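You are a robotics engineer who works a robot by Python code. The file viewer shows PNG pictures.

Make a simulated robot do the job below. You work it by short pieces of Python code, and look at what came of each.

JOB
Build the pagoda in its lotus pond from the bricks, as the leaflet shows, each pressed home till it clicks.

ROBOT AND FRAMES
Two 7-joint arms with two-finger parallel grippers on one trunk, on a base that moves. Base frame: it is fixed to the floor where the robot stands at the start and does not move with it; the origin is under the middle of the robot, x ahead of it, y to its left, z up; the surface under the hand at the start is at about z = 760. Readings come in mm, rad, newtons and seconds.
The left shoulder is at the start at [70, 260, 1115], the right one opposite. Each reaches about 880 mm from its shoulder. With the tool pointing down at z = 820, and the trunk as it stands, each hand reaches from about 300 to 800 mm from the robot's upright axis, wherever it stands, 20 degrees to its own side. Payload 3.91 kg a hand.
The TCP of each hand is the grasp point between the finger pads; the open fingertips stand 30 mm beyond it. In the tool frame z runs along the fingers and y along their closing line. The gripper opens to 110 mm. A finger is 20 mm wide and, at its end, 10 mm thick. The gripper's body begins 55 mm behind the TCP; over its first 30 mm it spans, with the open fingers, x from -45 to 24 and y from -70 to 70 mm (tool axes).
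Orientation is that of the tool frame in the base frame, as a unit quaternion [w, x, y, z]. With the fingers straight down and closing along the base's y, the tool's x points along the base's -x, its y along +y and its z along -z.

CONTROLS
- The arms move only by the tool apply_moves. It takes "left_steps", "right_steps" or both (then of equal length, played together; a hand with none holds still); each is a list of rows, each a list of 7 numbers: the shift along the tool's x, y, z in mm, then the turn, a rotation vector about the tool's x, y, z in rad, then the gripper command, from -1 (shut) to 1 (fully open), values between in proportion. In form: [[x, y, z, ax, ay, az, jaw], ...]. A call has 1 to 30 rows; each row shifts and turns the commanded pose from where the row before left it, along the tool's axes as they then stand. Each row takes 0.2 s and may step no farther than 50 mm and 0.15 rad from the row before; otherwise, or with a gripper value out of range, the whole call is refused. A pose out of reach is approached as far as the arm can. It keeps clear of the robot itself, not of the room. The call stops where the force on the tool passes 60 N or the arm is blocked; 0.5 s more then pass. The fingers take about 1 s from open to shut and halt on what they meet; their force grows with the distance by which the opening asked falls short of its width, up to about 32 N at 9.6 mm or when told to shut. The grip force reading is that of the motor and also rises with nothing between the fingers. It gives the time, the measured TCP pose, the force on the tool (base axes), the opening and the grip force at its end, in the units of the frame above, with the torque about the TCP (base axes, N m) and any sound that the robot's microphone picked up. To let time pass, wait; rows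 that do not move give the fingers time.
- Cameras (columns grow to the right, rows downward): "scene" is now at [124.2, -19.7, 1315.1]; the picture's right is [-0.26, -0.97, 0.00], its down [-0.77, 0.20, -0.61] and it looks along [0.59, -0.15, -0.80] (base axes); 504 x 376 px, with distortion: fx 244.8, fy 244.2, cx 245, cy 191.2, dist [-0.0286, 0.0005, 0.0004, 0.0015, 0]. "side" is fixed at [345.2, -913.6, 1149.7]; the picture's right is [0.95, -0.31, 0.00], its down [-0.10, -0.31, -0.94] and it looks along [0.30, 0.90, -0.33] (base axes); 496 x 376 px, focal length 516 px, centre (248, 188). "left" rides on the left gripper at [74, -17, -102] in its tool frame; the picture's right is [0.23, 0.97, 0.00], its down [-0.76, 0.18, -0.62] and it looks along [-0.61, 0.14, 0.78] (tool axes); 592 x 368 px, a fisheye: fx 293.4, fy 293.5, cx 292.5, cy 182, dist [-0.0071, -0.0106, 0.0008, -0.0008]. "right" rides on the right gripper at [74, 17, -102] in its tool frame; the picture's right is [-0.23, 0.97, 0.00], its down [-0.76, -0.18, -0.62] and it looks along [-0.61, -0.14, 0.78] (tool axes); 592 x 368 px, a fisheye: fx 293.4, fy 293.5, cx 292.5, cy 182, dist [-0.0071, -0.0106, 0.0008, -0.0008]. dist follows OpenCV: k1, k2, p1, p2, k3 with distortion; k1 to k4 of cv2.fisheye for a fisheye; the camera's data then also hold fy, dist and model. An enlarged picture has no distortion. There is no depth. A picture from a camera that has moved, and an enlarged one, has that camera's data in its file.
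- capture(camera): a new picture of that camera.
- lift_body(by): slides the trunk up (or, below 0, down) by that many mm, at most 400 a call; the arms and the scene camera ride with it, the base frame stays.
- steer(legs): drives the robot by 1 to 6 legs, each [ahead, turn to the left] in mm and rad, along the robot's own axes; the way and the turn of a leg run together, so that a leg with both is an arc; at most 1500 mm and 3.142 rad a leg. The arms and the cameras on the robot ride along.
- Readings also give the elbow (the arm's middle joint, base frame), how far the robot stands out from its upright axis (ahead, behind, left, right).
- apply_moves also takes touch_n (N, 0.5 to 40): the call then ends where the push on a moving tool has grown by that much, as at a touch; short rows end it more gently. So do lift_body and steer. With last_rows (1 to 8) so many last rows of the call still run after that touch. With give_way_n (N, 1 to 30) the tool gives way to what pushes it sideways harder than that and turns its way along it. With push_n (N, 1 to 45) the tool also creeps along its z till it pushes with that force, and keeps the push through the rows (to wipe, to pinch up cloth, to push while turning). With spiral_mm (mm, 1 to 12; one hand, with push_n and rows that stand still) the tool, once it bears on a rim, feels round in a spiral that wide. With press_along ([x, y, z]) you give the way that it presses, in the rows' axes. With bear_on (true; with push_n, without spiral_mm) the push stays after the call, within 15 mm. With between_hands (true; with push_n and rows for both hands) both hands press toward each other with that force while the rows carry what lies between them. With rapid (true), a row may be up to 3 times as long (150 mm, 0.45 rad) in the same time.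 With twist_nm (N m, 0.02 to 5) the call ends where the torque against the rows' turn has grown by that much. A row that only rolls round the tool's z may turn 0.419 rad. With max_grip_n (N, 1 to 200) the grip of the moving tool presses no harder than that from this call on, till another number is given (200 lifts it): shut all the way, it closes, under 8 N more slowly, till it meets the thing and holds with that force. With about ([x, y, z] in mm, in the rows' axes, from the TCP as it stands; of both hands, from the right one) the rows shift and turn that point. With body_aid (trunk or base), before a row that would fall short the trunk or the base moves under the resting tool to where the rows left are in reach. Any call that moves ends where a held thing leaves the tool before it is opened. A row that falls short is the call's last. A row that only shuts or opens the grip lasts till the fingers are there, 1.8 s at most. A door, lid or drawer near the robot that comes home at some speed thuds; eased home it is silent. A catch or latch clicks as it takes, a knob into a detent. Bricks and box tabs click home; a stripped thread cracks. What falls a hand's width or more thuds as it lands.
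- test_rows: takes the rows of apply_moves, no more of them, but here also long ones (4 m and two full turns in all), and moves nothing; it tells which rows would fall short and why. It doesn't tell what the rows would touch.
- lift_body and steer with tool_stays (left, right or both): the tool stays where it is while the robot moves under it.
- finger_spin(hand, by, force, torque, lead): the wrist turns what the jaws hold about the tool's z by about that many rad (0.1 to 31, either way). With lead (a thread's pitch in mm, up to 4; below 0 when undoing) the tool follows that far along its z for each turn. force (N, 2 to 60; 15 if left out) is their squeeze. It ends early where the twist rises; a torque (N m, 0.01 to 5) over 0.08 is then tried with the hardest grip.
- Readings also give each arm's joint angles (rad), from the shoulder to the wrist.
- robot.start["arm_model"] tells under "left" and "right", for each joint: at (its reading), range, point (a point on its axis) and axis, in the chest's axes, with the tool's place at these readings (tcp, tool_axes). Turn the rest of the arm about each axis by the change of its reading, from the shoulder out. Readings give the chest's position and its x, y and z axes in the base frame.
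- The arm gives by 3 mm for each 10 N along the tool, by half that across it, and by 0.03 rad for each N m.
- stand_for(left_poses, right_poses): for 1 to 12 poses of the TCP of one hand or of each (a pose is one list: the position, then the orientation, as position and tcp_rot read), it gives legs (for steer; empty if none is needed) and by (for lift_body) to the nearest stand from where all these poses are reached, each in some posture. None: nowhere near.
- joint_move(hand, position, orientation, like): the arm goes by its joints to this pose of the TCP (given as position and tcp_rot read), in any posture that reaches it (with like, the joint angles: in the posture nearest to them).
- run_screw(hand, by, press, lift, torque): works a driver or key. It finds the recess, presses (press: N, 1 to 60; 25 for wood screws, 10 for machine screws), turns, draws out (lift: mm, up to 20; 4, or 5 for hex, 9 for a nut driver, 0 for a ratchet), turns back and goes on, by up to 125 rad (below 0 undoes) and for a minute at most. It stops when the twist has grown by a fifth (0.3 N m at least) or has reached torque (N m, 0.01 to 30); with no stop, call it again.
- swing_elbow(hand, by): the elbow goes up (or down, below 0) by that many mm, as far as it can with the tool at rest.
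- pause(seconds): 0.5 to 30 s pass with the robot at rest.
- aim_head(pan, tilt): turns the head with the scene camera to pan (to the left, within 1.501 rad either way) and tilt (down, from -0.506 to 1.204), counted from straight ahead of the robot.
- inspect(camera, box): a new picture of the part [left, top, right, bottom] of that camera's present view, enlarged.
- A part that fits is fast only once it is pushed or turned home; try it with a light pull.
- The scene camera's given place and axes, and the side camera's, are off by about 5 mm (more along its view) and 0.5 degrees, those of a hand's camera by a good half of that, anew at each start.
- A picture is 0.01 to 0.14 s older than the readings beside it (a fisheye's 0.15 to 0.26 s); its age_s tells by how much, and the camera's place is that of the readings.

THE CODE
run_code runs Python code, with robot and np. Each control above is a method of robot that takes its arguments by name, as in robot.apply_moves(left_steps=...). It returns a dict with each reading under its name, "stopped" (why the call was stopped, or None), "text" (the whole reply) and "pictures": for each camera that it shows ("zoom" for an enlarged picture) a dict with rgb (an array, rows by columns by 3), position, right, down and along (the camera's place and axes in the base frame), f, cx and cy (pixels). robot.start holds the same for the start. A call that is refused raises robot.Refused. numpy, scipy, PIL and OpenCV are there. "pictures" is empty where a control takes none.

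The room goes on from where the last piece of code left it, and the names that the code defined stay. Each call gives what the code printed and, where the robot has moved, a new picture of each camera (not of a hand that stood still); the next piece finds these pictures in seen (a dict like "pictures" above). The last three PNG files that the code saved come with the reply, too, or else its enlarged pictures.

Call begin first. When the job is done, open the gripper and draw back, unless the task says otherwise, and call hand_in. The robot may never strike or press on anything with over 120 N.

Request:
begin()

```text
The code runs in /workdir/runs/start0.
t: 0.0
left_position: [369.3, 115.5, 1063.6]
left_tcp_rot: [0.0, 0.0, 1.0, -0.001]
left_ft_force: [-0.3, 0.0, 0.8]
left_ft_torque: [0.01, -0.01, 0.01]
left_opening: 110.0
left_grasp_force: 0.0
left_joint angles: [2.154, 0.349, -1.457, 2.222, -1.461, 0.621, -2.77]
left_elbow: [374.9, 361.6, 1316.9]
right_position: [555.4, -302.1, 1067.0]
right_tcp_rot: [-0.001, 0.0, 1.0, 0.0]
right_ft_force: [-0.5, 0.1, 0.2]
right_ft_torque: [-0.01, 0.04, 0.04]
right_opening: 109.9
right_grasp_force: 0.1
right_joint angles: [2.278, 0.515, -2.119, 1.513, -1.459, 0.609, 2.433]
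right_elbow: [341.1, -424.1, 1324.5]
trunk travel left (down, up): [-625.0, 315.0]
robot x, y, heading: [-3.3, 1.9, 0.001]
stands out: [609.0, 284.0, 427.0, 507.0]
chest position: [-0.5, -0.4, 1115.4]
chest axes: [[1.0, 0.0, -0.0002], [0.0, 1.0, 0.0001], [0.0002, -0.0001, 1.0]]
head pan, tilt: [-0.258, 0.92]
at 0 s; pictures: scene, right, left, side
```

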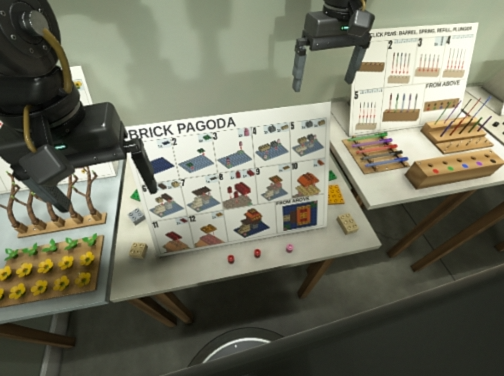

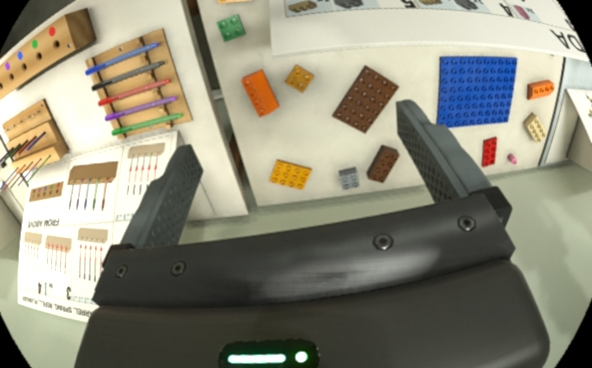

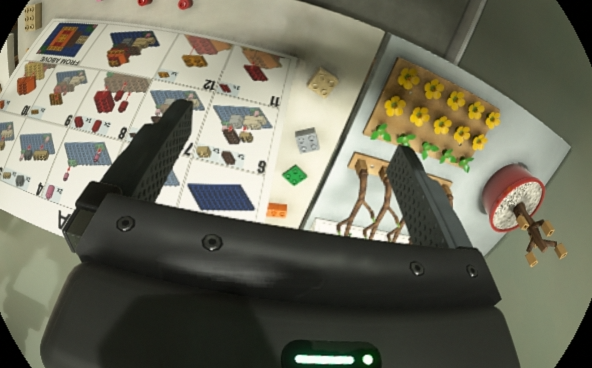

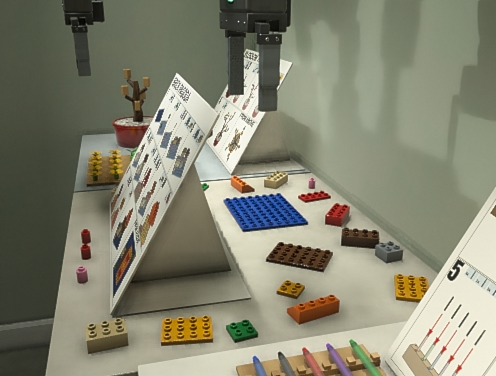

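```python
print(robot.start.keys())
for k,v in robot.start.items():
    if k not in ('pictures',): print(k, v)
r=robot.inspect(camera='scene', box=[120,95,340,260])
print({k:(v if k!='rgb' else v.shape) for k,v in r['pictures']['zoom'].items()})
```

```text
dict_keys(['stopped', 'text', 't', 'left_position', 'left_tcp_rot', 'left_ft_force', 'left_ft_torque', 'left_opening', 'left_grasp_force', 'left_joint angles', 'left_elbow', 'right_position', 'right_tcp_rot', 'right_ft_force', 'right_ft_torque', 'right_opening', 'right_grasp_force', 'right_joint angles', 'right_elbow', 'trunk travel left (down, up)', 'robot x, y, heading', 'stands out', 'chest position', 'chest axes', 'head pan, tilt', 'pictures', 'arm_model'])
stopped None
text t: 0.0
left_position: [369.3, 115.5, 1063.6]
left_tcp_rot: [0.0, 0.0, 1.0, -0.001]
left_ft_force: [-0.3, 0.0, 0.8]
left_ft_torque: [0.01, -0.01, 0.01]
left_opening: 110.0
left_grasp_force: 0.0
left_joint angles: [2.154, 0.349, -1.457, 2.222, -1.461, 0.621, -2.77]
left_elbow: [374.9, 361.6, 1316.9]
right_position: [555.4, -302.1, 1067.0]
right_tcp_rot: [-0.001, 0.0, 1.0, 0.0]
right_ft_force: [-0.5, 0.1, 0.2]
right_ft_torque: [-0.01, 0.04, 0.04]
right_opening: 109.9
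right_grasp_force: 0.1
right_joint angles: [2.278, 0.515, -2.119, 1.513, -1.459, 0.609, 2.433]
right_elbow: [341.1, -424.1, 1324.5]
trunk travel left (down, up): [-625.0, 315.0]
robot x, y, heading: [-3.3, 1.9, 0.001]
stands out: [609.0, 284.0, 427.0, 507.0]
chest position: [-0.5, -0.4, 1115.4]
chest axes: [[1.0, 0.0, -0.0002], [0.0, 1.0, 0.0001], [0.0002, -0.0001, 1.0]]
head pan, tilt: [-0.258, 0.92]
t 0.0
left_position [369.3, 115.5, 1063.6]
left_tcp_rot [0.0, 0.0, 1.0, -0.001]
left_ft_force [-0.3, 0.0, 0.8]
left_ft_torque [0.01, -0.01, 0.01]
left_opening 110.0
left_grasp_force 0.0
left_joint angles [2.154, 0.349, -1.457, 2.222, -1.461, 0.621, -2.77]
left_elbow [374.9, 361.6, 1316.9]
right_position [555.4, -302.1, 1067.0]
right_tcp_rot [-0.001, 0.0, 1.0, 0.0]
right_ft_force [-0.5, 0.1, 0.2]
right_ft_torque [-0.01, 0.04, 0.04]
right_opening 109.9
right_grasp_force 0.1
right_joint angles [2.278, 0.515, -2.119, 1.513, -1.459, 0.609, 2.433]
right_elbow [341.1, -424.1, 1324.5]
trunk travel left (down, up) [-625.0, 315.0]
robot x, y, heading [-3.3, 1.9, 0.001]
stands out [609.0, 284.0, 427.0, 507.0]
chest position [-0.5, -0.4, 1115.4]
chest axes [[1.0, 0.0, -0.0002], [0.0, 1.0, 0.0001], [0.0002, -0.0001, 1.0]]
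head pan, tilt [-0.258, 0.92]
arm_model {'left': {'at': [2.15426, 0.34889, -1.45752, 2.22268, -1.45997, 0.62151, -2.77036], 'range': [[-1.15192, 2.96706], [-0.40143, 2.56563], [-2.56563, 2.56563], [0.03491, 2.51327], [-1.46608, 1.46608], [-2.00713, 2.00713], [-3.00197, 3.00197]], 'point': [[69.8, 187.9, 0.1], [69.8, 260.2, 0.1], [158.8, 299.0, 58.9], [373.4, 360.7, 204.8], [327.3, 131.1, 201.9], [369.4, 114.8, 138.9], [369.4, 114.8, 83.9]], 'axis': [[0.0, -1.0, 0.0001], [-0.5511, 0.0001, 0.8344], [-0.7841, -0.342, -0.5179], [0.5798, -0.1063, -0.8078], [-0.7575, 0.2946, -0.5825], [0.3622, 0.9321, 0.0004], [-0.0004, -0.0003, 1.0]], 'slides': [False, False, False, False, False, False, False], 'tcp': [369.5, 114.9, -51.1], 'tool_axes': [[-1.0, -0.0006, -0.0004], [-0.0006, 1.0, 0.0003], [0.0004, 0.0003, -1.0]]}, 'right': {'at': [2.27713, 0.51505, -2.11953, 1.51337, -1.45997, 0.60825, 2.43212], 'range': [[-1.15192, 2.96706], [-0.40143, 2.56563], [-2.56563, 2.56563], [0.03491, 2.51327], [-1.46608, 1.46608], [-2.00713, 2.00713], [-3.00197, 3.00197]], 'point': [[69.8, -187.7, 0.1], [69.8, -260.1, 0.1], [144.9, -316.0, 64.2], [340.7, -423.4, 210.1], [521.3, -274.5, 206.6], [554.9, -303.4, 143.0], [554.9, -303.4, 88.0]], 'axis': [[0.0, -1.0, 0.0001], [0.6492, -0.0001, -0.7606], [0.662, -0.4925, 0.565], [-0.3585, 0.4539, 0.8157], [0.6231, -0.5343, 0.5712], [0.6512, 0.7589, -0.0005], [-0.0006, -0.0001, -1.0]], 'slides': [False, False, False, False, False, False, False], 'tcp': [554.8, -303.4, -47.0], 'tool_axes': [[-1.0, -0.0002, 0.0006], [-0.0002, 1.0, -0.0001], [-0.0006, -0.0001, -1.0]]}}
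{'position': array([ 124.2,  -19.7, 1315.1]), 'right': array([-0.2558, -0.9667,  0.    ]), 'down': array([-0.7693,  0.2035, -0.6056]), 'along': array([ 0.5855, -0.1549, -0.7957]), 'f': 549.9, 'cx': 287.1, 'cy': 219.8, 'age_s': 0.029, 'rgb': (376, 504, 3)}
at 0 s; pictures: 002_zoom.png
```

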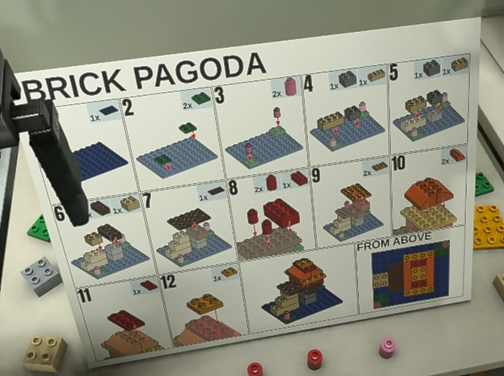

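```python
from PIL import Image
import cv2
def zoom(cam, box):
    return robot.inspect(camera=cam, box=[float(b) for b in box])['pictures']['zoom']
def save(name, rgb, s=1):
    im=Image.fromarray(rgb.astype(np.uint8))
    if s!=1: im=im.resize((int(im.width*s),int(im.height*s)),Image.LANCZOS)
    im.save(name)
boxes=[[135,130,215,190],[205,120,285,180],[255,112,335,172]]
for i,b in enumerate(boxes):
    z=zoom('scene',b)
    save(f'z{i}.png',z['rgb'],2)
```

```text
at 0 s; pictures: z0.png, z1.png, z2.png
```

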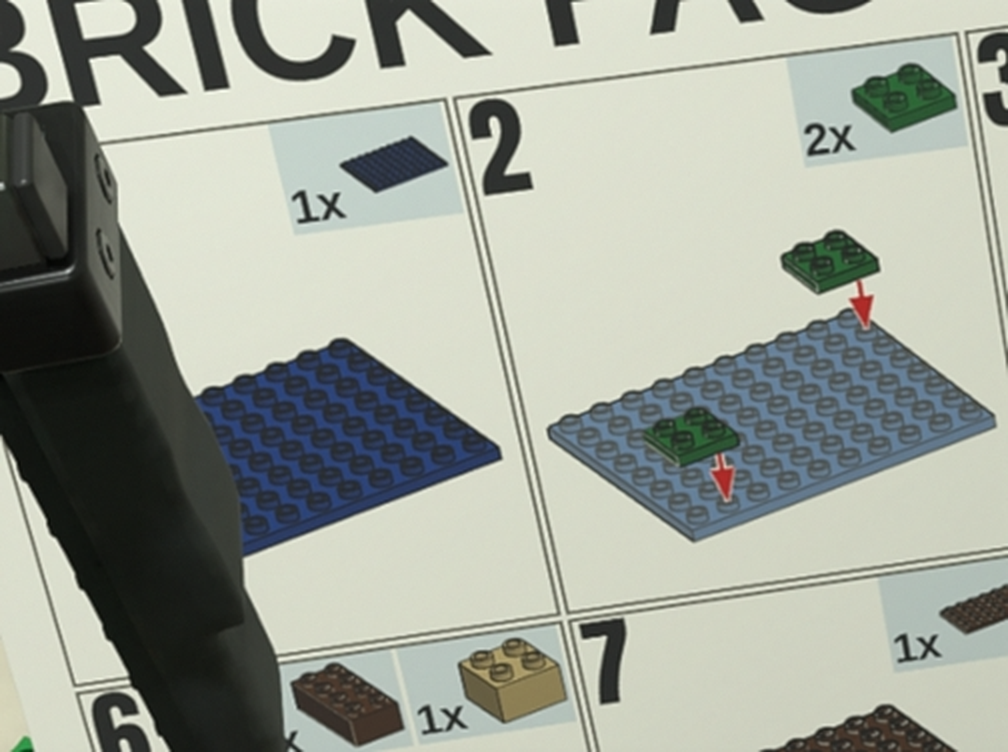

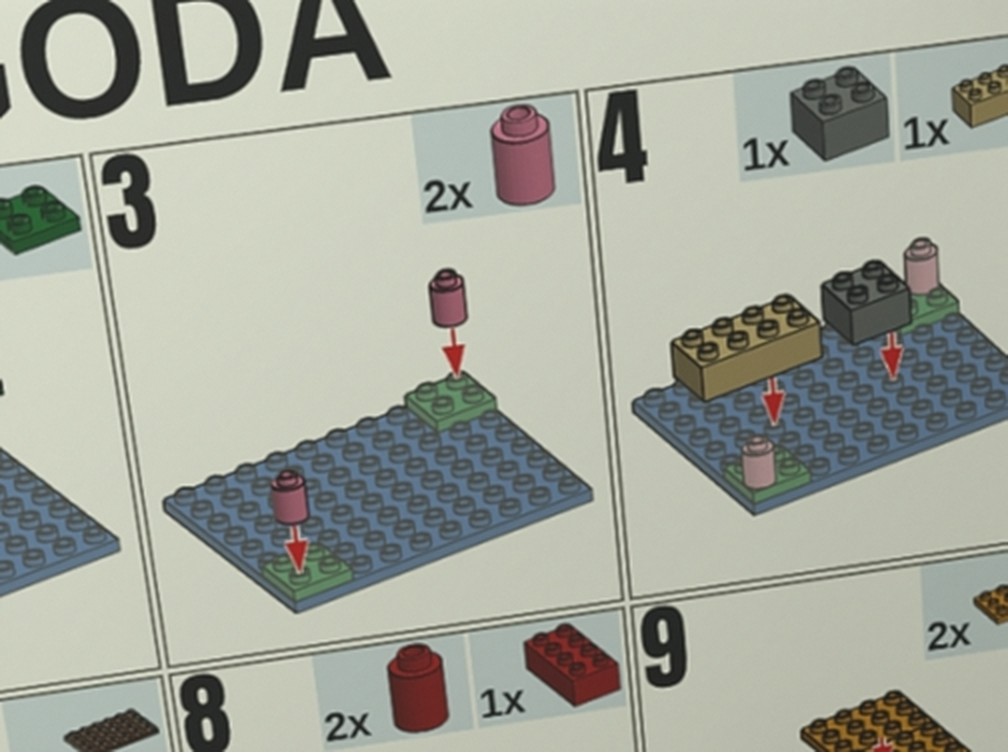

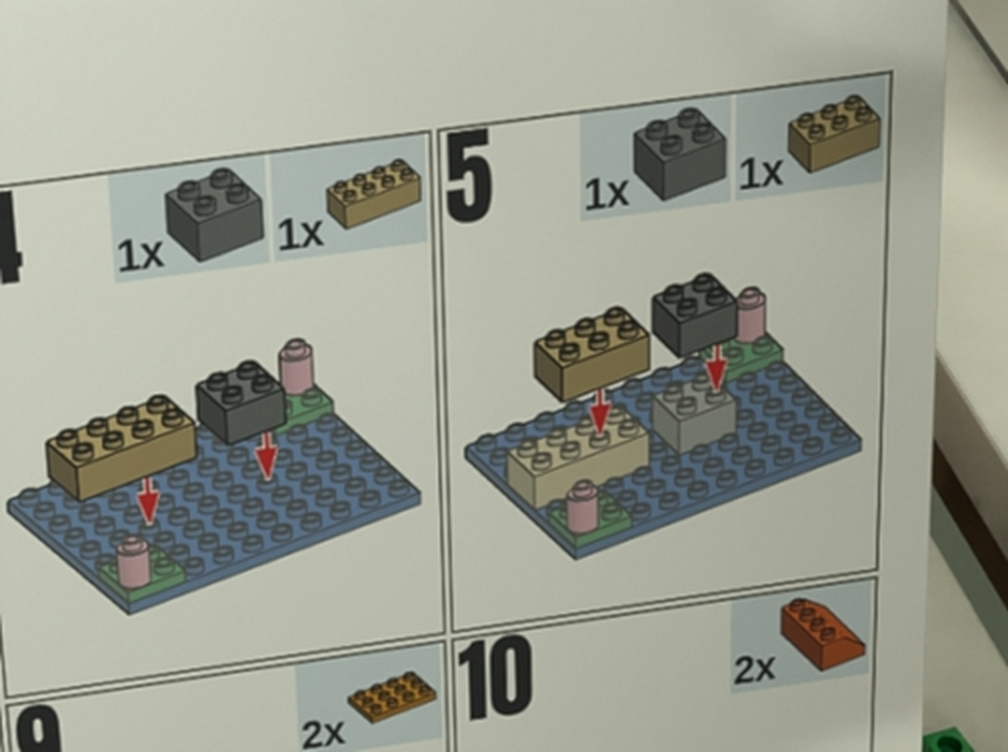

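```python
boxes=[[143,168,223,228],[205,162,285,222],[255,155,335,215]]
for i,b in enumerate(boxes):
    z=zoom('scene',b)
    save(f'z{i}.png',z['rgb'],2)
```

```text
at 0 s; pictures: z0.png, z1.png, z2.png
```

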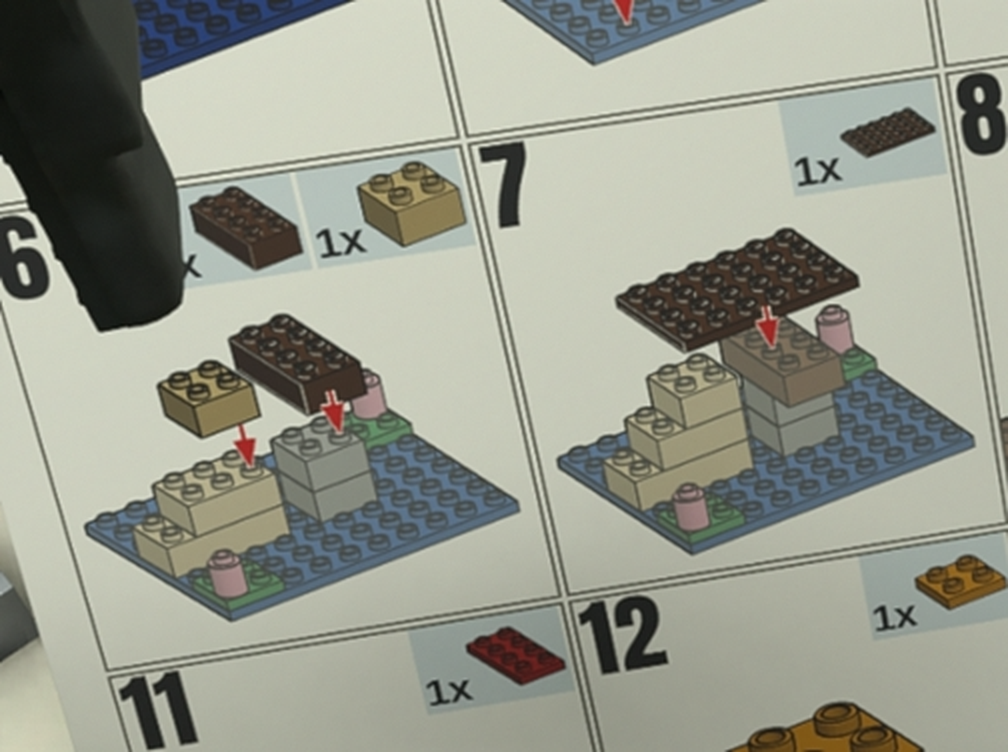

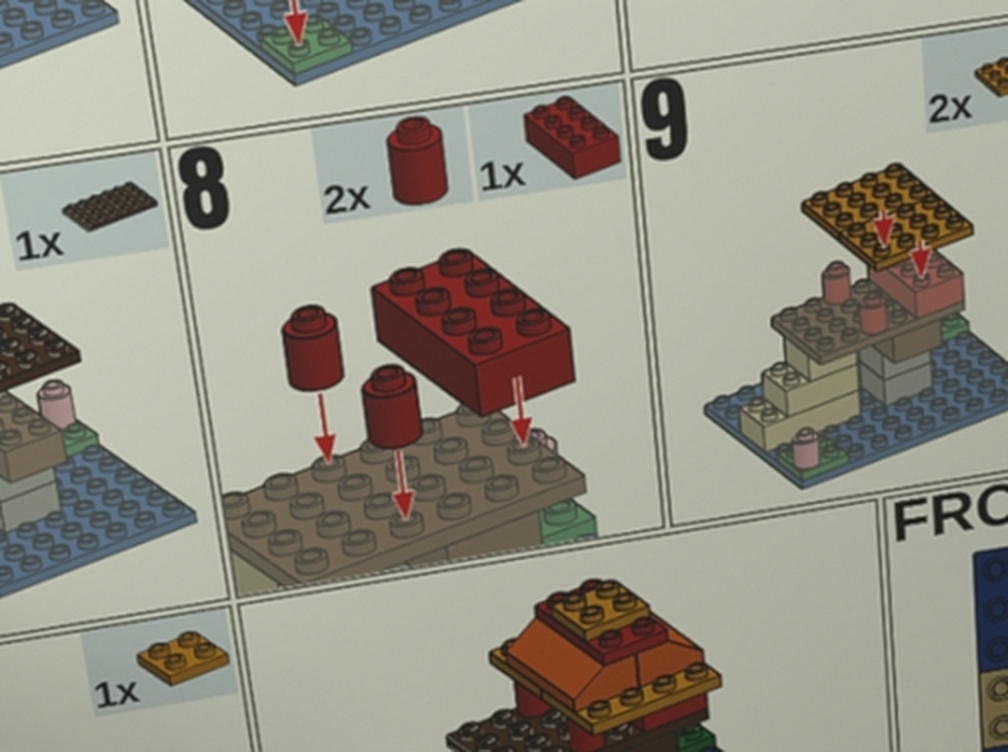

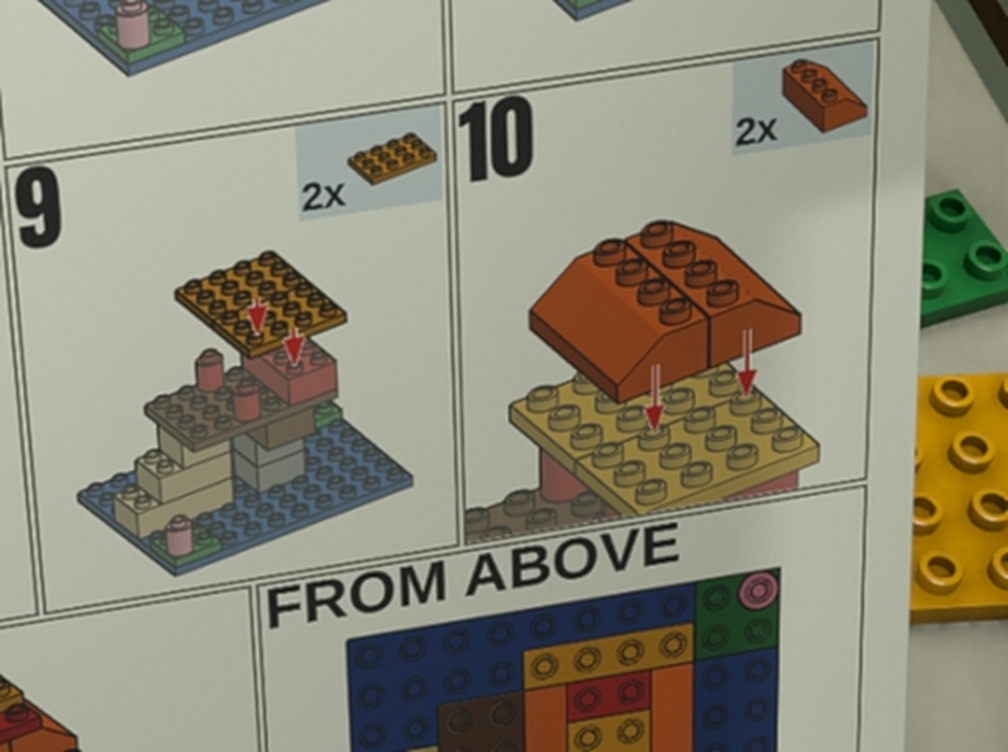

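```python
boxes=[[150,205,230,265],[210,195,290,255],[255,188,335,248]]
for i,b in enumerate(boxes):
    z=zoom('scene',b)
    save(f'y{i}.png',z['rgb'],2)
```

```text
at 0 s; pictures: y0.png, y1.png, y2.png
```

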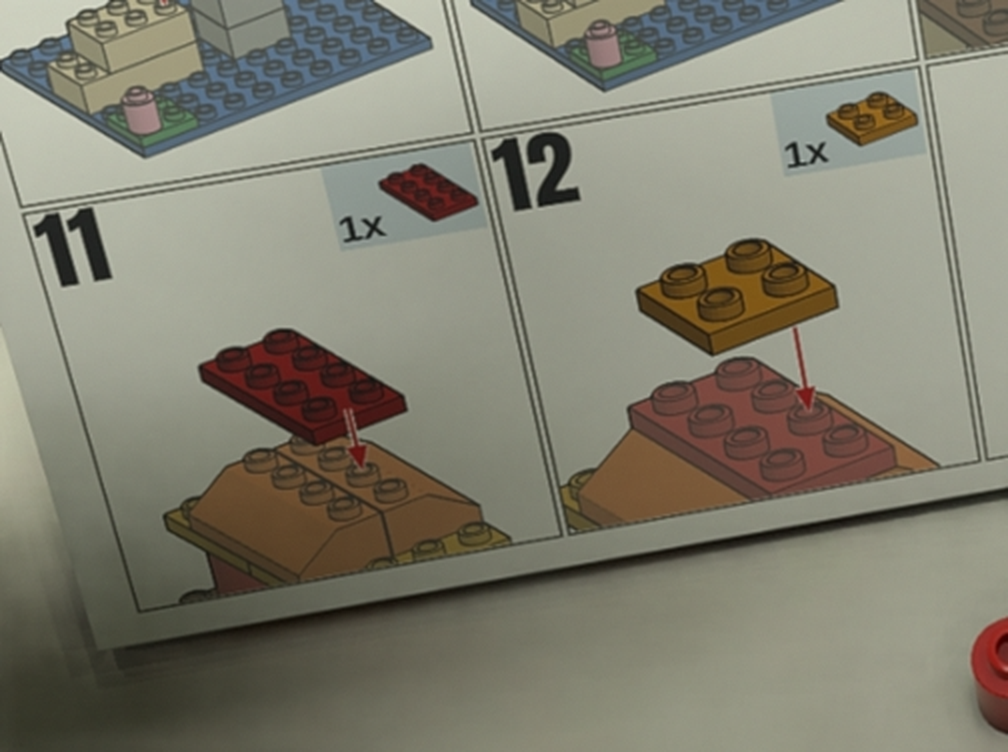

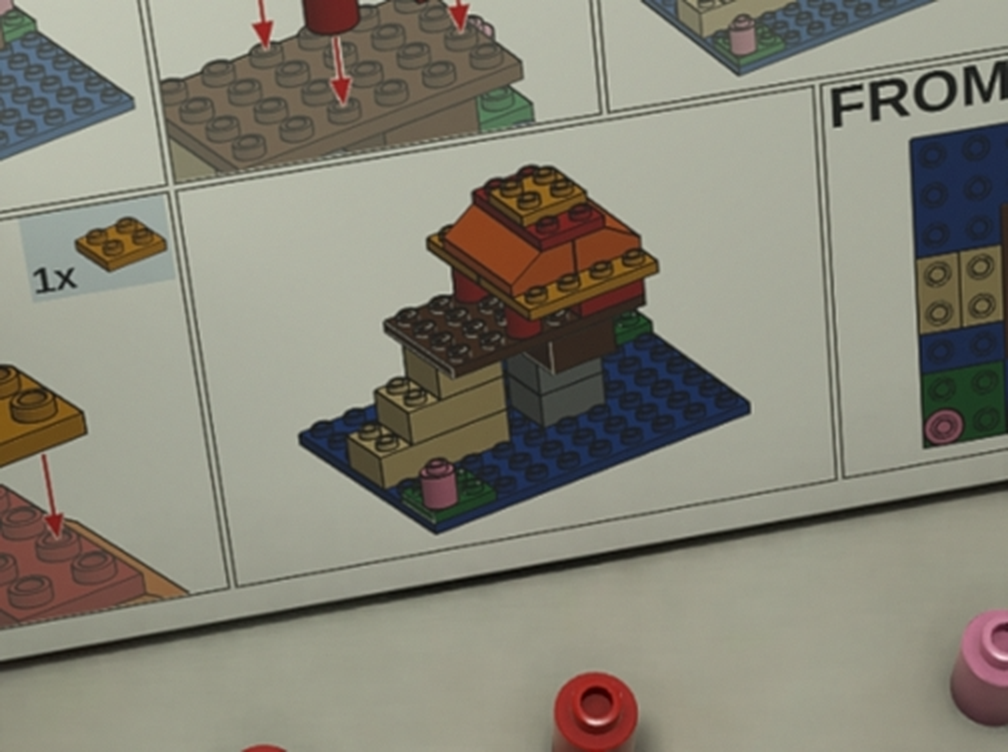

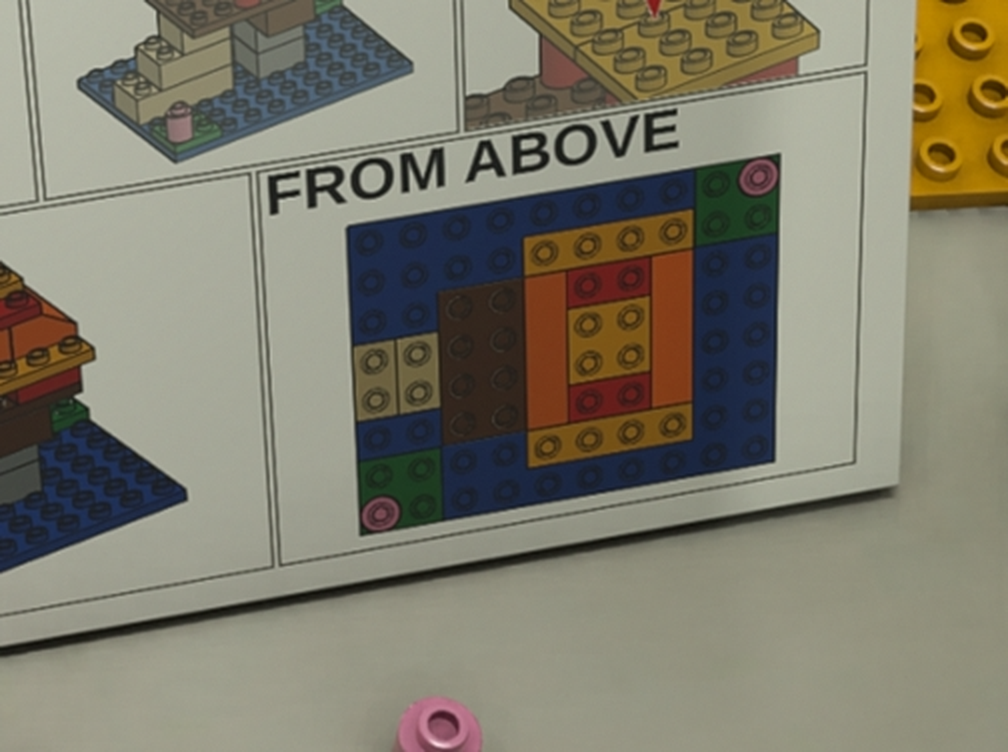

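```python
from scipy.spatial.transform import Rotation as Rot
np.set_printoptions(precision=2, suppress=True, linewidth=150)
P0=robot.start['pictures']
for c,p in P0.items(): print(c,{k:(v if k!='rgb' else v.shape) for k,v in p.items()})
def camR(p):
    R=np.array([p['right'],p['down'],p['along']],float).T
    U,_,Vt=np.linalg.svd(R); return U@Vt
def project(p,X):
    X=np.atleast_2d(np.array(X,float)); c=(X-np.array(p['position']))@camR(p)
    fx=p['f']; fy=p.get('fy',fx); d=p.get('dist'); m=p.get('model')
    if d is not None and m and 'fish' in m:
        r=np.hypot(c[:,0],c[:,1]); th=np.arctan2(r,c[:,2])
        td=th*(1+d[0]*th**2+d[1]*th**4+d[2]*th**6+d[3]*th**8); s=td/np.maximum(r,1e-9)
        x=c[:,0]*s;y=c[:,1]*s
    else:
        x=c[:,0]/c[:,2];y=c[:,1]/c[:,2]
        if d is not None:
            r2=x*x+y*y;k=1+d[0]*r2+d[1]*r2**2+d[4]*r2**3
            x,y=x*k+2*d[2]*x*y+d[3]*(r2+2*x*x),y*k+d[2]*(r2+2*y*y)+2*d[3]*x*y
    return np.stack([fx*x+p['cx'],fy*y+p['cy']],1)
def rays(p,uv):
    uv=np.atleast_2d(np.array(uv,float)); fx=p['f']; fy=p.get('fy',fx); d=p.get('dist'); m=p.get('model')
    x=(uv[:,0]-p['cx'])/fx;y=(uv[:,1]-p['cy'])/fy
    if d is not None and m and 'fish' in m:
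        td=np.hypot(x,y); th=td.copy()
        for _ in range(20): th=td/(1+d[0]*th**2+d[1]*th**4+d[2]*th**6+d[3]*th**8)
        s=np.sin(th)/np.maximum(td,1e-9); c=np.stack([x*s,y*s,np.cos(th)],1)
    else:
        if d is not None:
            q=cv2.undistortPoints(np.stack([x,y],1).reshape(-1,1,2),np.eye(3),np.array(d,float)).reshape(-1,2); x,y=q[:,0],q[:,1]
        c=np.stack([x,y,np.ones_like(x)],1); c/=np.linalg.norm(c,axis=1)[:,None]
    return c@camR(p).T
def onz(p,uv,z):
    d=rays(p,uv); o=np.array(p['position']); return o+d*((z-o[2])/d[:,2])[:,None]
def tri(obs):
    A=np.zeros((3,3));b=np.zeros(3)
    for p,uv in obs:
        d=rays(p,uv)[0];M=np.eye(3)-np.outer(d,d);A+=M;b+=M@np.array(p['position'])
    X=np.linalg.solve(A,b); return X,[np.round(project(p,X)[0]-np.array(uv),1) for p,uv in obs]
def ortho(p,xr,yr,z,res=1.0,grid=50):
    # up = +x, left = +y
    xs=np.arange(xr[1],xr[0],-res); ys=np.arange(yr[1],yr[0],-res)
    Y,X=np.meshgrid(ys,xs); pts=np.stack([X.ravel(),Y.ravel(),np.full(X.size,z)],1)
    uv=project(p,pts).astype(np.float32)
    im=cv2.remap(p['rgb'],uv[:,0].reshape(X.shape),uv[:,1].reshape(X.shape),cv2.INTER_CUBIC)
    im=np.ascontiguousarray(im)
    if grid:
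        for x in np.arange(np.ceil(xr[0]/grid)*grid,xr[1],grid):
            r=int(round((xr[1]-x)/res)); cv2.line(im,(0,r),(8,r),(255,0,255),1); cv2.putText(im,str(int(x)),(10,r+4),0,0.4,(255,0,255),1)
            for y in np.arange(np.ceil(yr[0]/grid)*grid,yr[1],grid):
                c=int(round((yr[1]-y)/res)); cv2.drawMarker(im,(c,r),(255,0,255),cv2.MARKER_CROSS,5,1)
        for y in np.arange(np.ceil(yr[0]/grid)*grid,yr[1],grid):
            c=int(round((yr[1]-y)/res)); cv2.putText(im,str(int(y)),(c-15,12),0,0.4,(255,0,255),1)
    return im
for c in ['right','scene','side']:
    save(f'o_{c}.png',ortho(P0[c],(250,950),(-600,350),765,1.0))
print(tri([(P0['scene'],(129,121)),(P0['side'],(177,73))]))
print(tri([(P0['scene'],(331,102)),(P0['side'],(215,112))]))
print(tri([(P0['scene'],(326,229)),(P0['side'],(112,316))]))
```

```text
scene {'position': array([ 124.2,  -19.7, 1315.1]), 'right': array([-0.26, -0.97,  0.  ]), 'down': array([-0.77,  0.2 , -0.61]), 'along': array([ 0.59, -0.15, -0.8 ]), 'f': 244.8, 'cx': 245.0, 'cy': 191.2, 'fy': 244.2, 'dist': array([-0.03,  0.  ,  0.  ,  0.  ,  0.  ]), 'model': 'radial', 'age_s': 0.029, 'rgb': (376, 504, 3)}
right {'position': array([ 482. , -285.3, 1169.3]), 'right': array([ 0.23,  0.97, -0.  ]), 'down': array([ 0.76, -0.18,  0.62]), 'along': array([ 0.61, -0.14, -0.78]), 'f': 293.4, 'cx': 292.5, 'cy': 182.0, 'fy': 293.5, 'dist': array([-0.01, -0.01,  0.  , -0.  ]), 'model': 'fisheye', 'age_s': 0.155, 'rgb': (368, 592, 3)}
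left {'position': array([ 295.8,   98.2, 1166.1]), 'right': array([-0.23,  0.97,  0.  ]), 'down': array([0.76, 0.18, 0.62]), 'along': array([ 0.61,  0.14, -0.78]), 'f': 293.4, 'cx': 292.5, 'cy': 182.0, 'fy': 293.5, 'dist': array([-0.01, -0.01,  0.  , -0.  ]), 'model': 'fisheye', 'age_s': 0.198, 'rgb': (368, 592, 3)}
side {'position': array([ 345.2, -913.6, 1149.7]), 'right': array([ 0.95, -0.31,  0.  ]), 'down': array([-0.1 , -0.31, -0.94]), 'along': array([ 0.3 ,  0.9 , -0.33]), 'f': 516.5, 'cx': 248.0, 'cy': 188.0, 'age_s': 0.04, 'rgb': (376, 496, 3)}
(array([ 536.13,   91.38, 1034.69]), [array([0.8, 3. ]), array([ 1.4, -2.4])])
(array([ 506.33, -301.48, 1030.28]), [array([0.1, 1.4]), array([ 1.2, -1.9])])
(array([ 360.  , -295.18,  762.96]), [array([0.2, 0.3]), array([ 0.5, -0.3])])
at 0 s; pictures: o_right.png, o_scene.png, o_side.png
```

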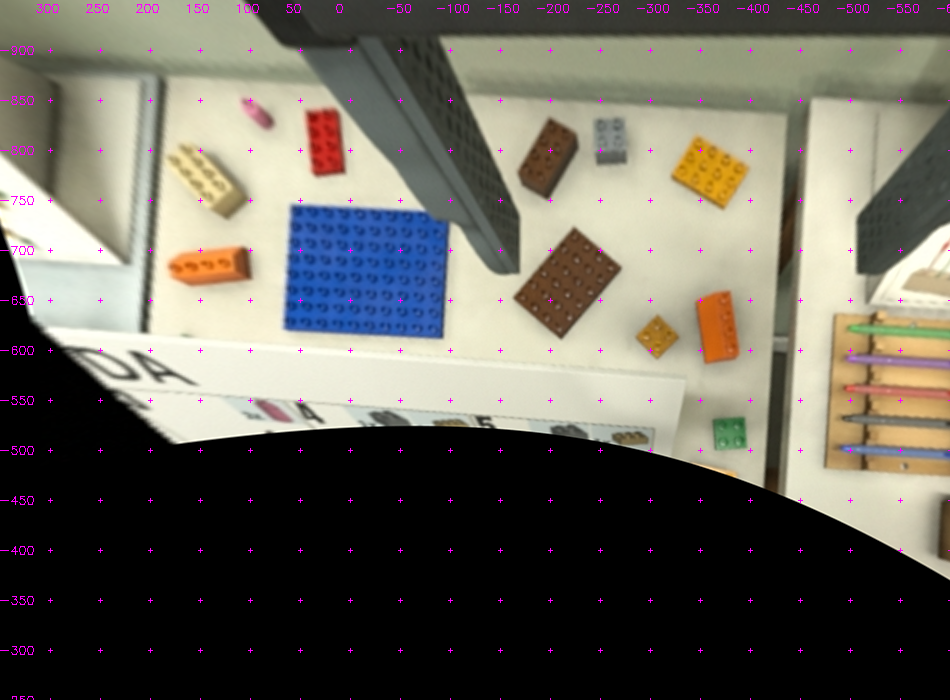

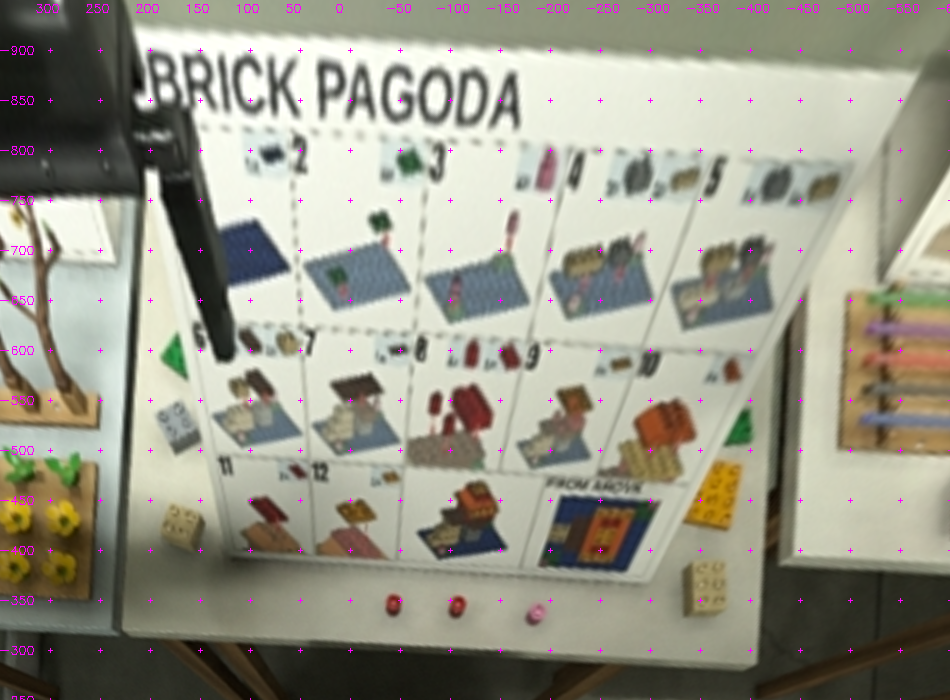

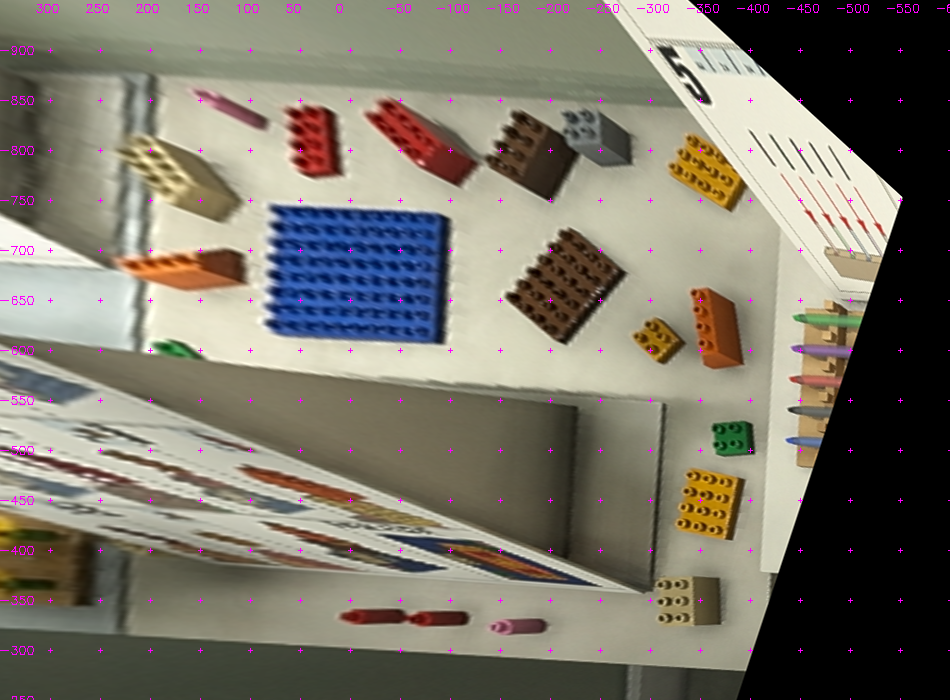

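```python
import time
AM=robot.start['arm_model']
def fk(hand,q,chest_pos,chest_axes=np.eye(3)):
    m=AM[hand]; T=np.eye(4); pts=[]
    for i in range(7):
        p=np.array(m['point'][i]); a=np.array(m['axis'][i]); a=a/np.linalg.norm(a)
        pts.append(T[:3,:3]@p+T[:3,3])
        R=Rot.from_rotvec(a*(q[i]-m['at'][i])).as_matrix(); M=np.eye(4); M[:3,:3]=R; M[:3,3]=p-R@p
        T=T@M
    pts.append(T[:3,:3]@np.array(m['tcp'])+T[:3,3])
    Rt=T[:3,:3]@np.array(m['tool_axes']).T
    C=np.array(chest_axes).T
    return np.array(pts)@C.T+np.array(chest_pos), C@Rt
s=robot.start
for h in ['left','right']:
    print(fk(h,s[h+'_joint angles'],s['chest position'],s['chest axes'])[0])
z=zoom('side',[60,160,290,335]); save('a.png',z['rgb'],2)
z=zoom('side',[210,160,440,335]); save('b.png',z['rgb'],2)
print([a for a in dir(robot) if not a.startswith('_')])
```

```text
[[  69.3   187.5  1115.5 ]
 [  69.3   259.8  1115.51]
 [ 158.32  298.61 1174.27]
 [ 372.98  360.32 1320.09]
 [ 326.96  130.7  1317.38]
 [ 369.07  114.44 1254.38]
 [ 369.1   114.44 1199.38]
 [ 369.25  114.51 1064.38]]
[[  69.3  -188.1  1115.47]
 [  69.3  -260.5  1115.46]
 [ 144.36 -316.4  1179.61]
 [ 340.06 -423.8  1325.64]
 [ 520.66 -274.89 1322.42]
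 [ 554.38 -303.69 1258.85]
 [ 554.44 -303.6  1203.85]
 [ 554.48 -303.38 1068.85]]
['Refused', 'start']
at 0 s; pictures: a.png, b.png
```

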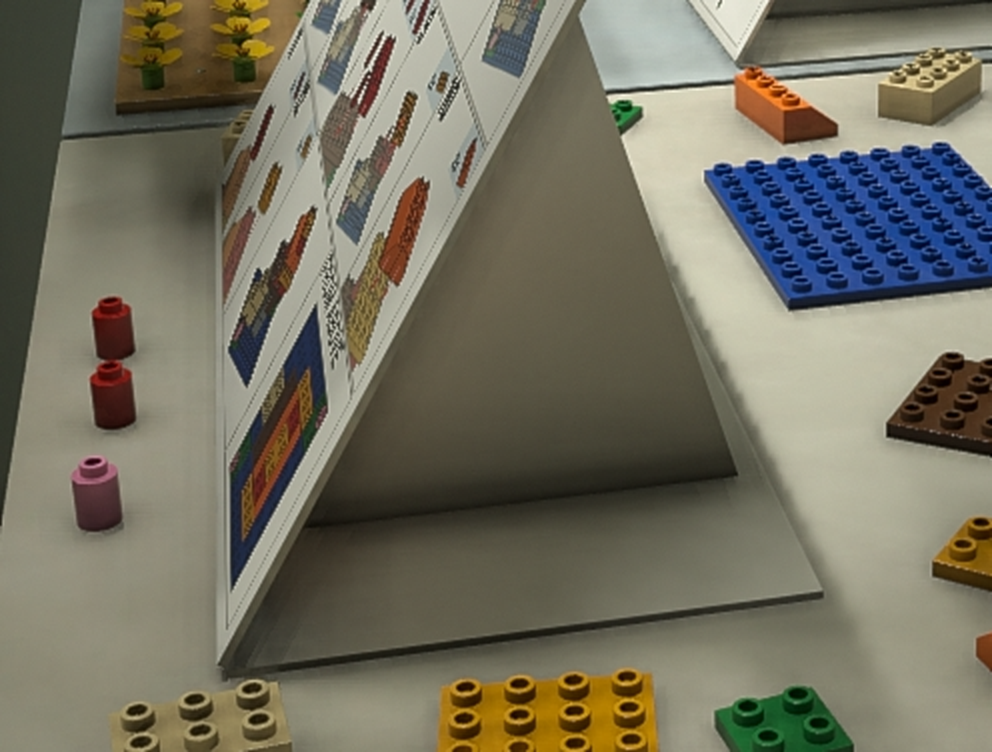

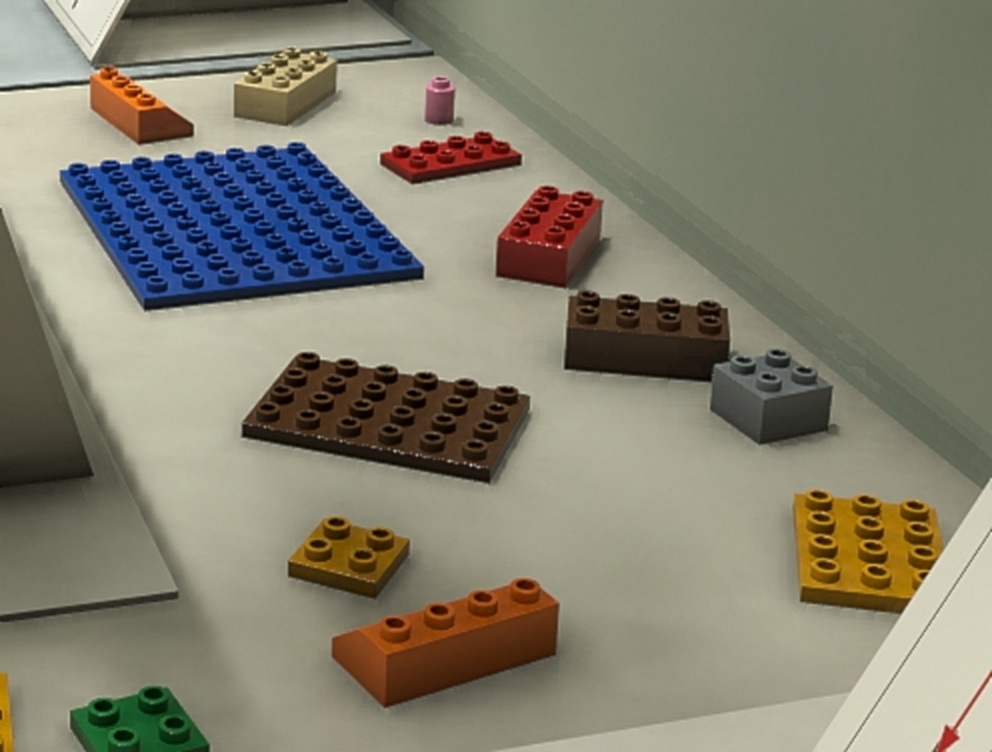

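```python
r=robot.aim_head(pan=-0.7,tilt=0.3)
print(r['text']); 
p1=robot.capture(camera='scene')['pictures']['scene']; save('a.png',p1['rgb'],2)
r=robot.aim_head(pan=0.7,tilt=0.3)
p2=robot.capture(camera='scene')['pictures']['scene']; save('b.png',p2['rgb'],2)
r=robot.aim_head(pan=0,tilt=1.2)
p3=robot.capture(camera='scene')['pictures']['scene']; save('c.png',p3['rgb'],2)
for p in (p1,p2,p3): print(p['position'],repr(p['right']),p['along'])
```

```text
t: 1.4
left_position: [369.4, 115.5, 1063.6]
left_tcp_rot: [0.0, 0.0, 1.0, -0.001]
left_ft_force: [-0.9, -0.8, 0.2]
left_ft_torque: [0.03, -0.01, 0.01]
left_opening: 110.0
left_grasp_force: 0.1
left_joint angles: [2.154, 0.349, -1.457, 2.222, -1.459, 0.621, -2.77]
left_elbow: [374.9, 361.6, 1316.9]
right_position: [555.4, -302.1, 1067.0]
right_tcp_rot: [-0.001, 0.0, 1.0, 0.0]
right_ft_force: [0.8, 0.1, 0.2]
right_ft_torque: [-0.02, -0.02, 0.02]
right_opening: 109.9
right_grasp_force: 0.0
right_joint angles: [2.278, 0.515, -2.119, 1.513, -1.459, 0.609, 2.433]
right_elbow: [341.1, -424.1, 1324.5]
trunk travel left (down, up): [-625.0, 315.0]
robot x, y, heading: [-3.3, 1.9, 0.001]
stands out: [609.0, 284.0, 427.0, 507.0]
chest position: [-0.5, -0.4, 1115.4]
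chest axes: [[1.0, 0.0, -0.0002], [0.0, 1.0, 0.0001], [0.0002, -0.0001, 1.0]]
head pan, tilt: [-0.7, 0.3]
[ 124.3  -62.4 1370.5] array([-0.64, -0.77,  0.  ]) [ 0.73 -0.61 -0.3 ]
[ 124.3   62.2 1370.6] array([ 0.64, -0.77, -0.  ]) [ 0.73  0.61 -0.3 ]
[ 107.5   -0.  1296.3] array([ 0., -1., -0.]) [ 0.36  0.   -0.93]
at 5 s; pictures: scene, side, a.png, b.png, c.png
```

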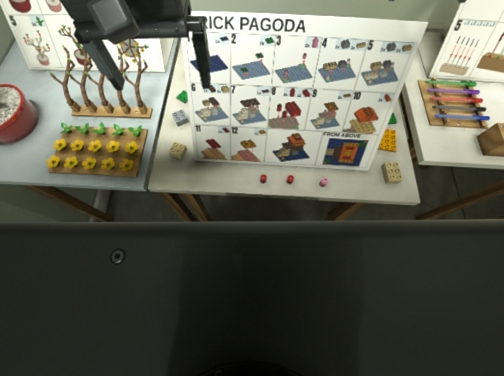

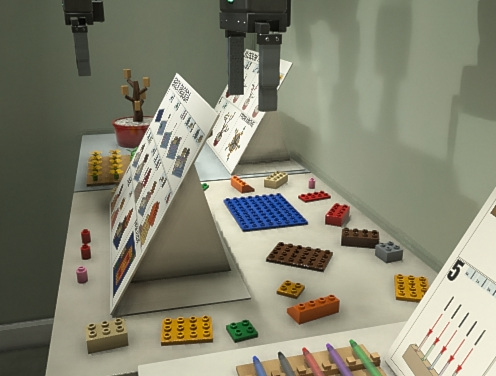

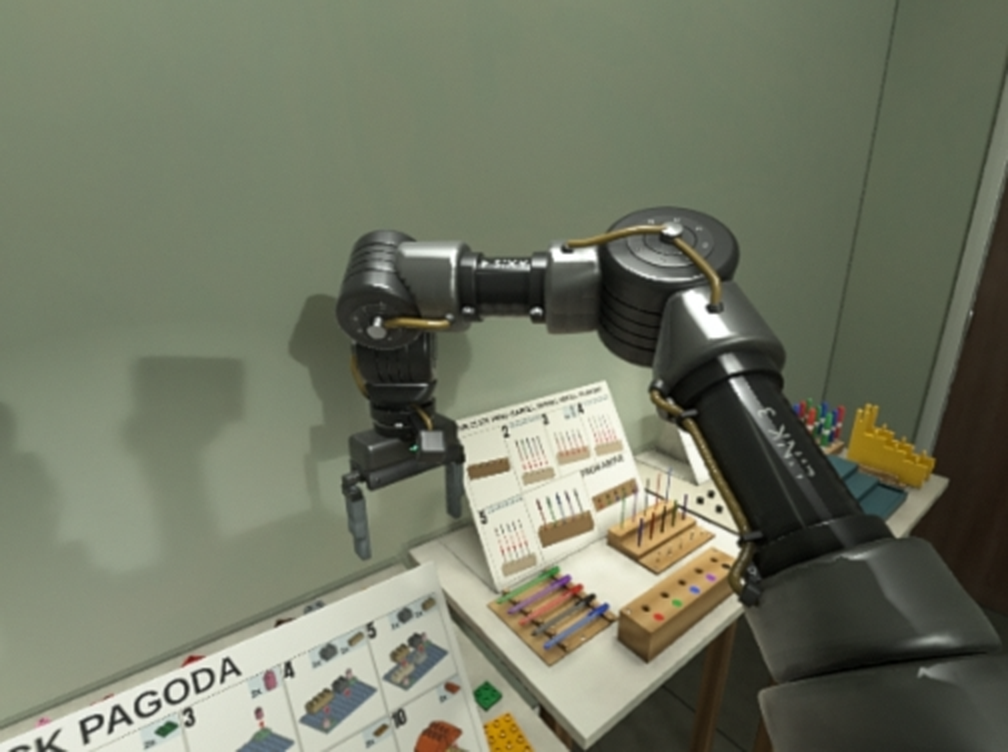

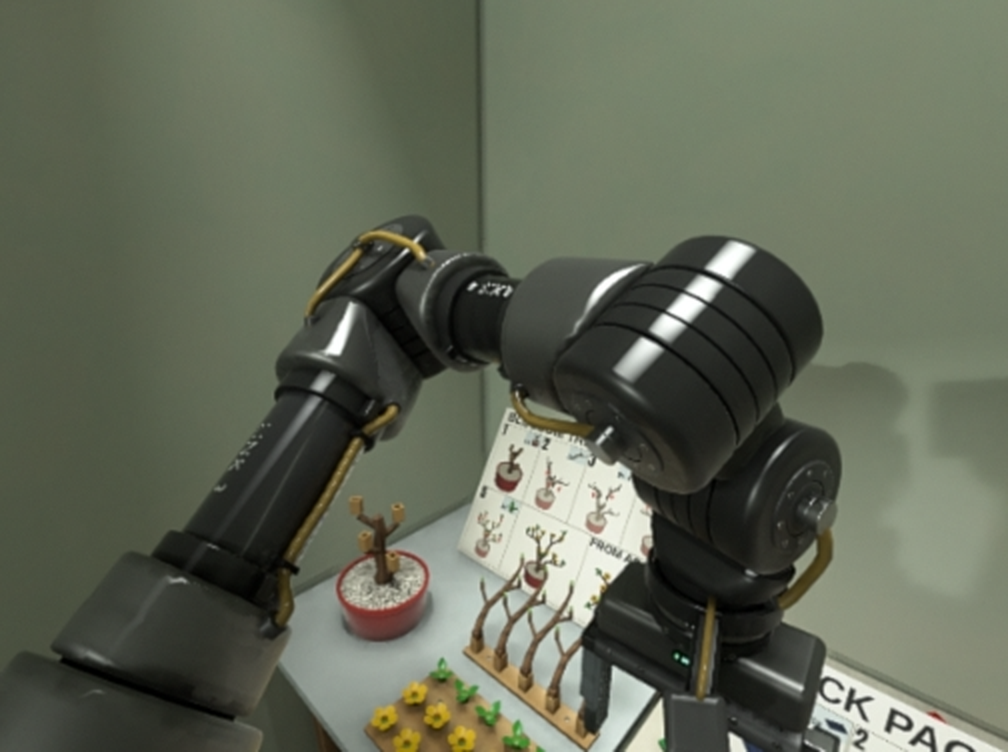

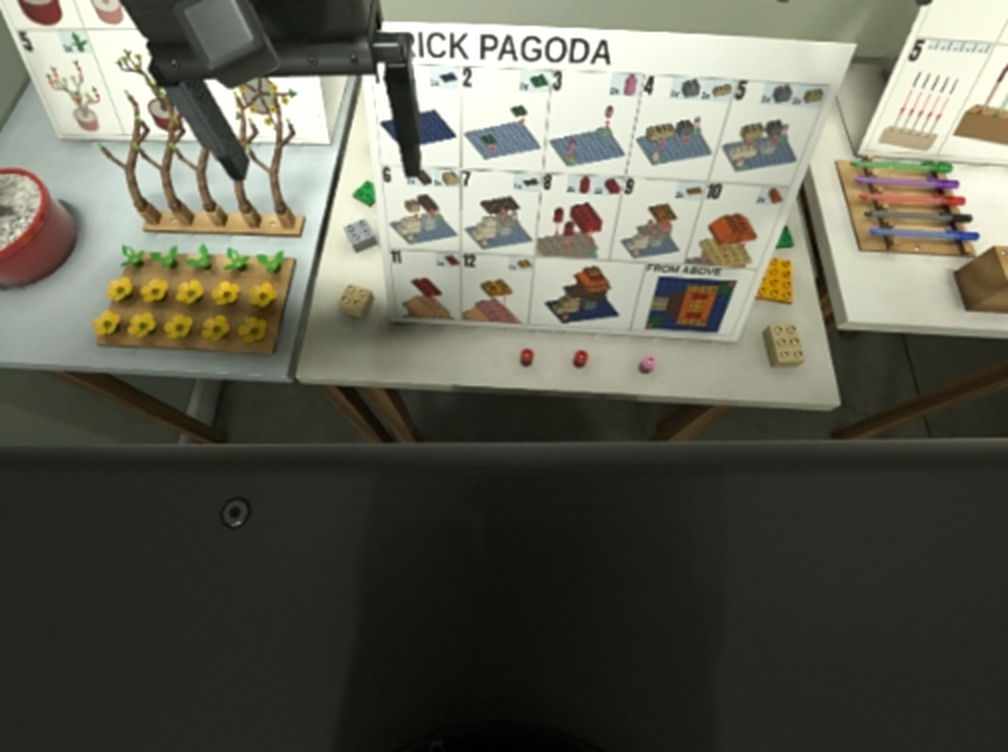

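```python
panels={1:(208,58),2:(250,62),3:(293,66),4:(337,68),5:(383,70),6:(211,105),7:(249,107),8:(287,110),9:(327,112),10:(367,114),11:(214,144),12:(248,146),13:(293,148),14:(344,150)}
ZP={}
for k in [4,5,6,7,8,9,13]:
    cx,cy=panels[k]
    ZP[k]=zoom('scene',[cx-33,cy-25,cx+33,cy+25])
save('a.png',ZP[5]['rgb'],2.5);save('b.png',ZP[7]['rgb'],2.5);save('c.png',ZP[8]['rgb'],2.5)
print({k:v for k,v in ZP[5].items() if k!='rgb'})
```

```text
{'position': array([ 107.5,   -0. , 1296.3]), 'right': array([ 0., -1., -0.]), 'down': array([-0.93, -0.  , -0.36]), 'along': array([ 0.36,  0.  , -0.93]), 'f': 1747.1, 'cx': -749.2, 'cy': 1071.1, 'age_s': 0.054}
at 5 s; pictures: a.png, b.png, c.png
```

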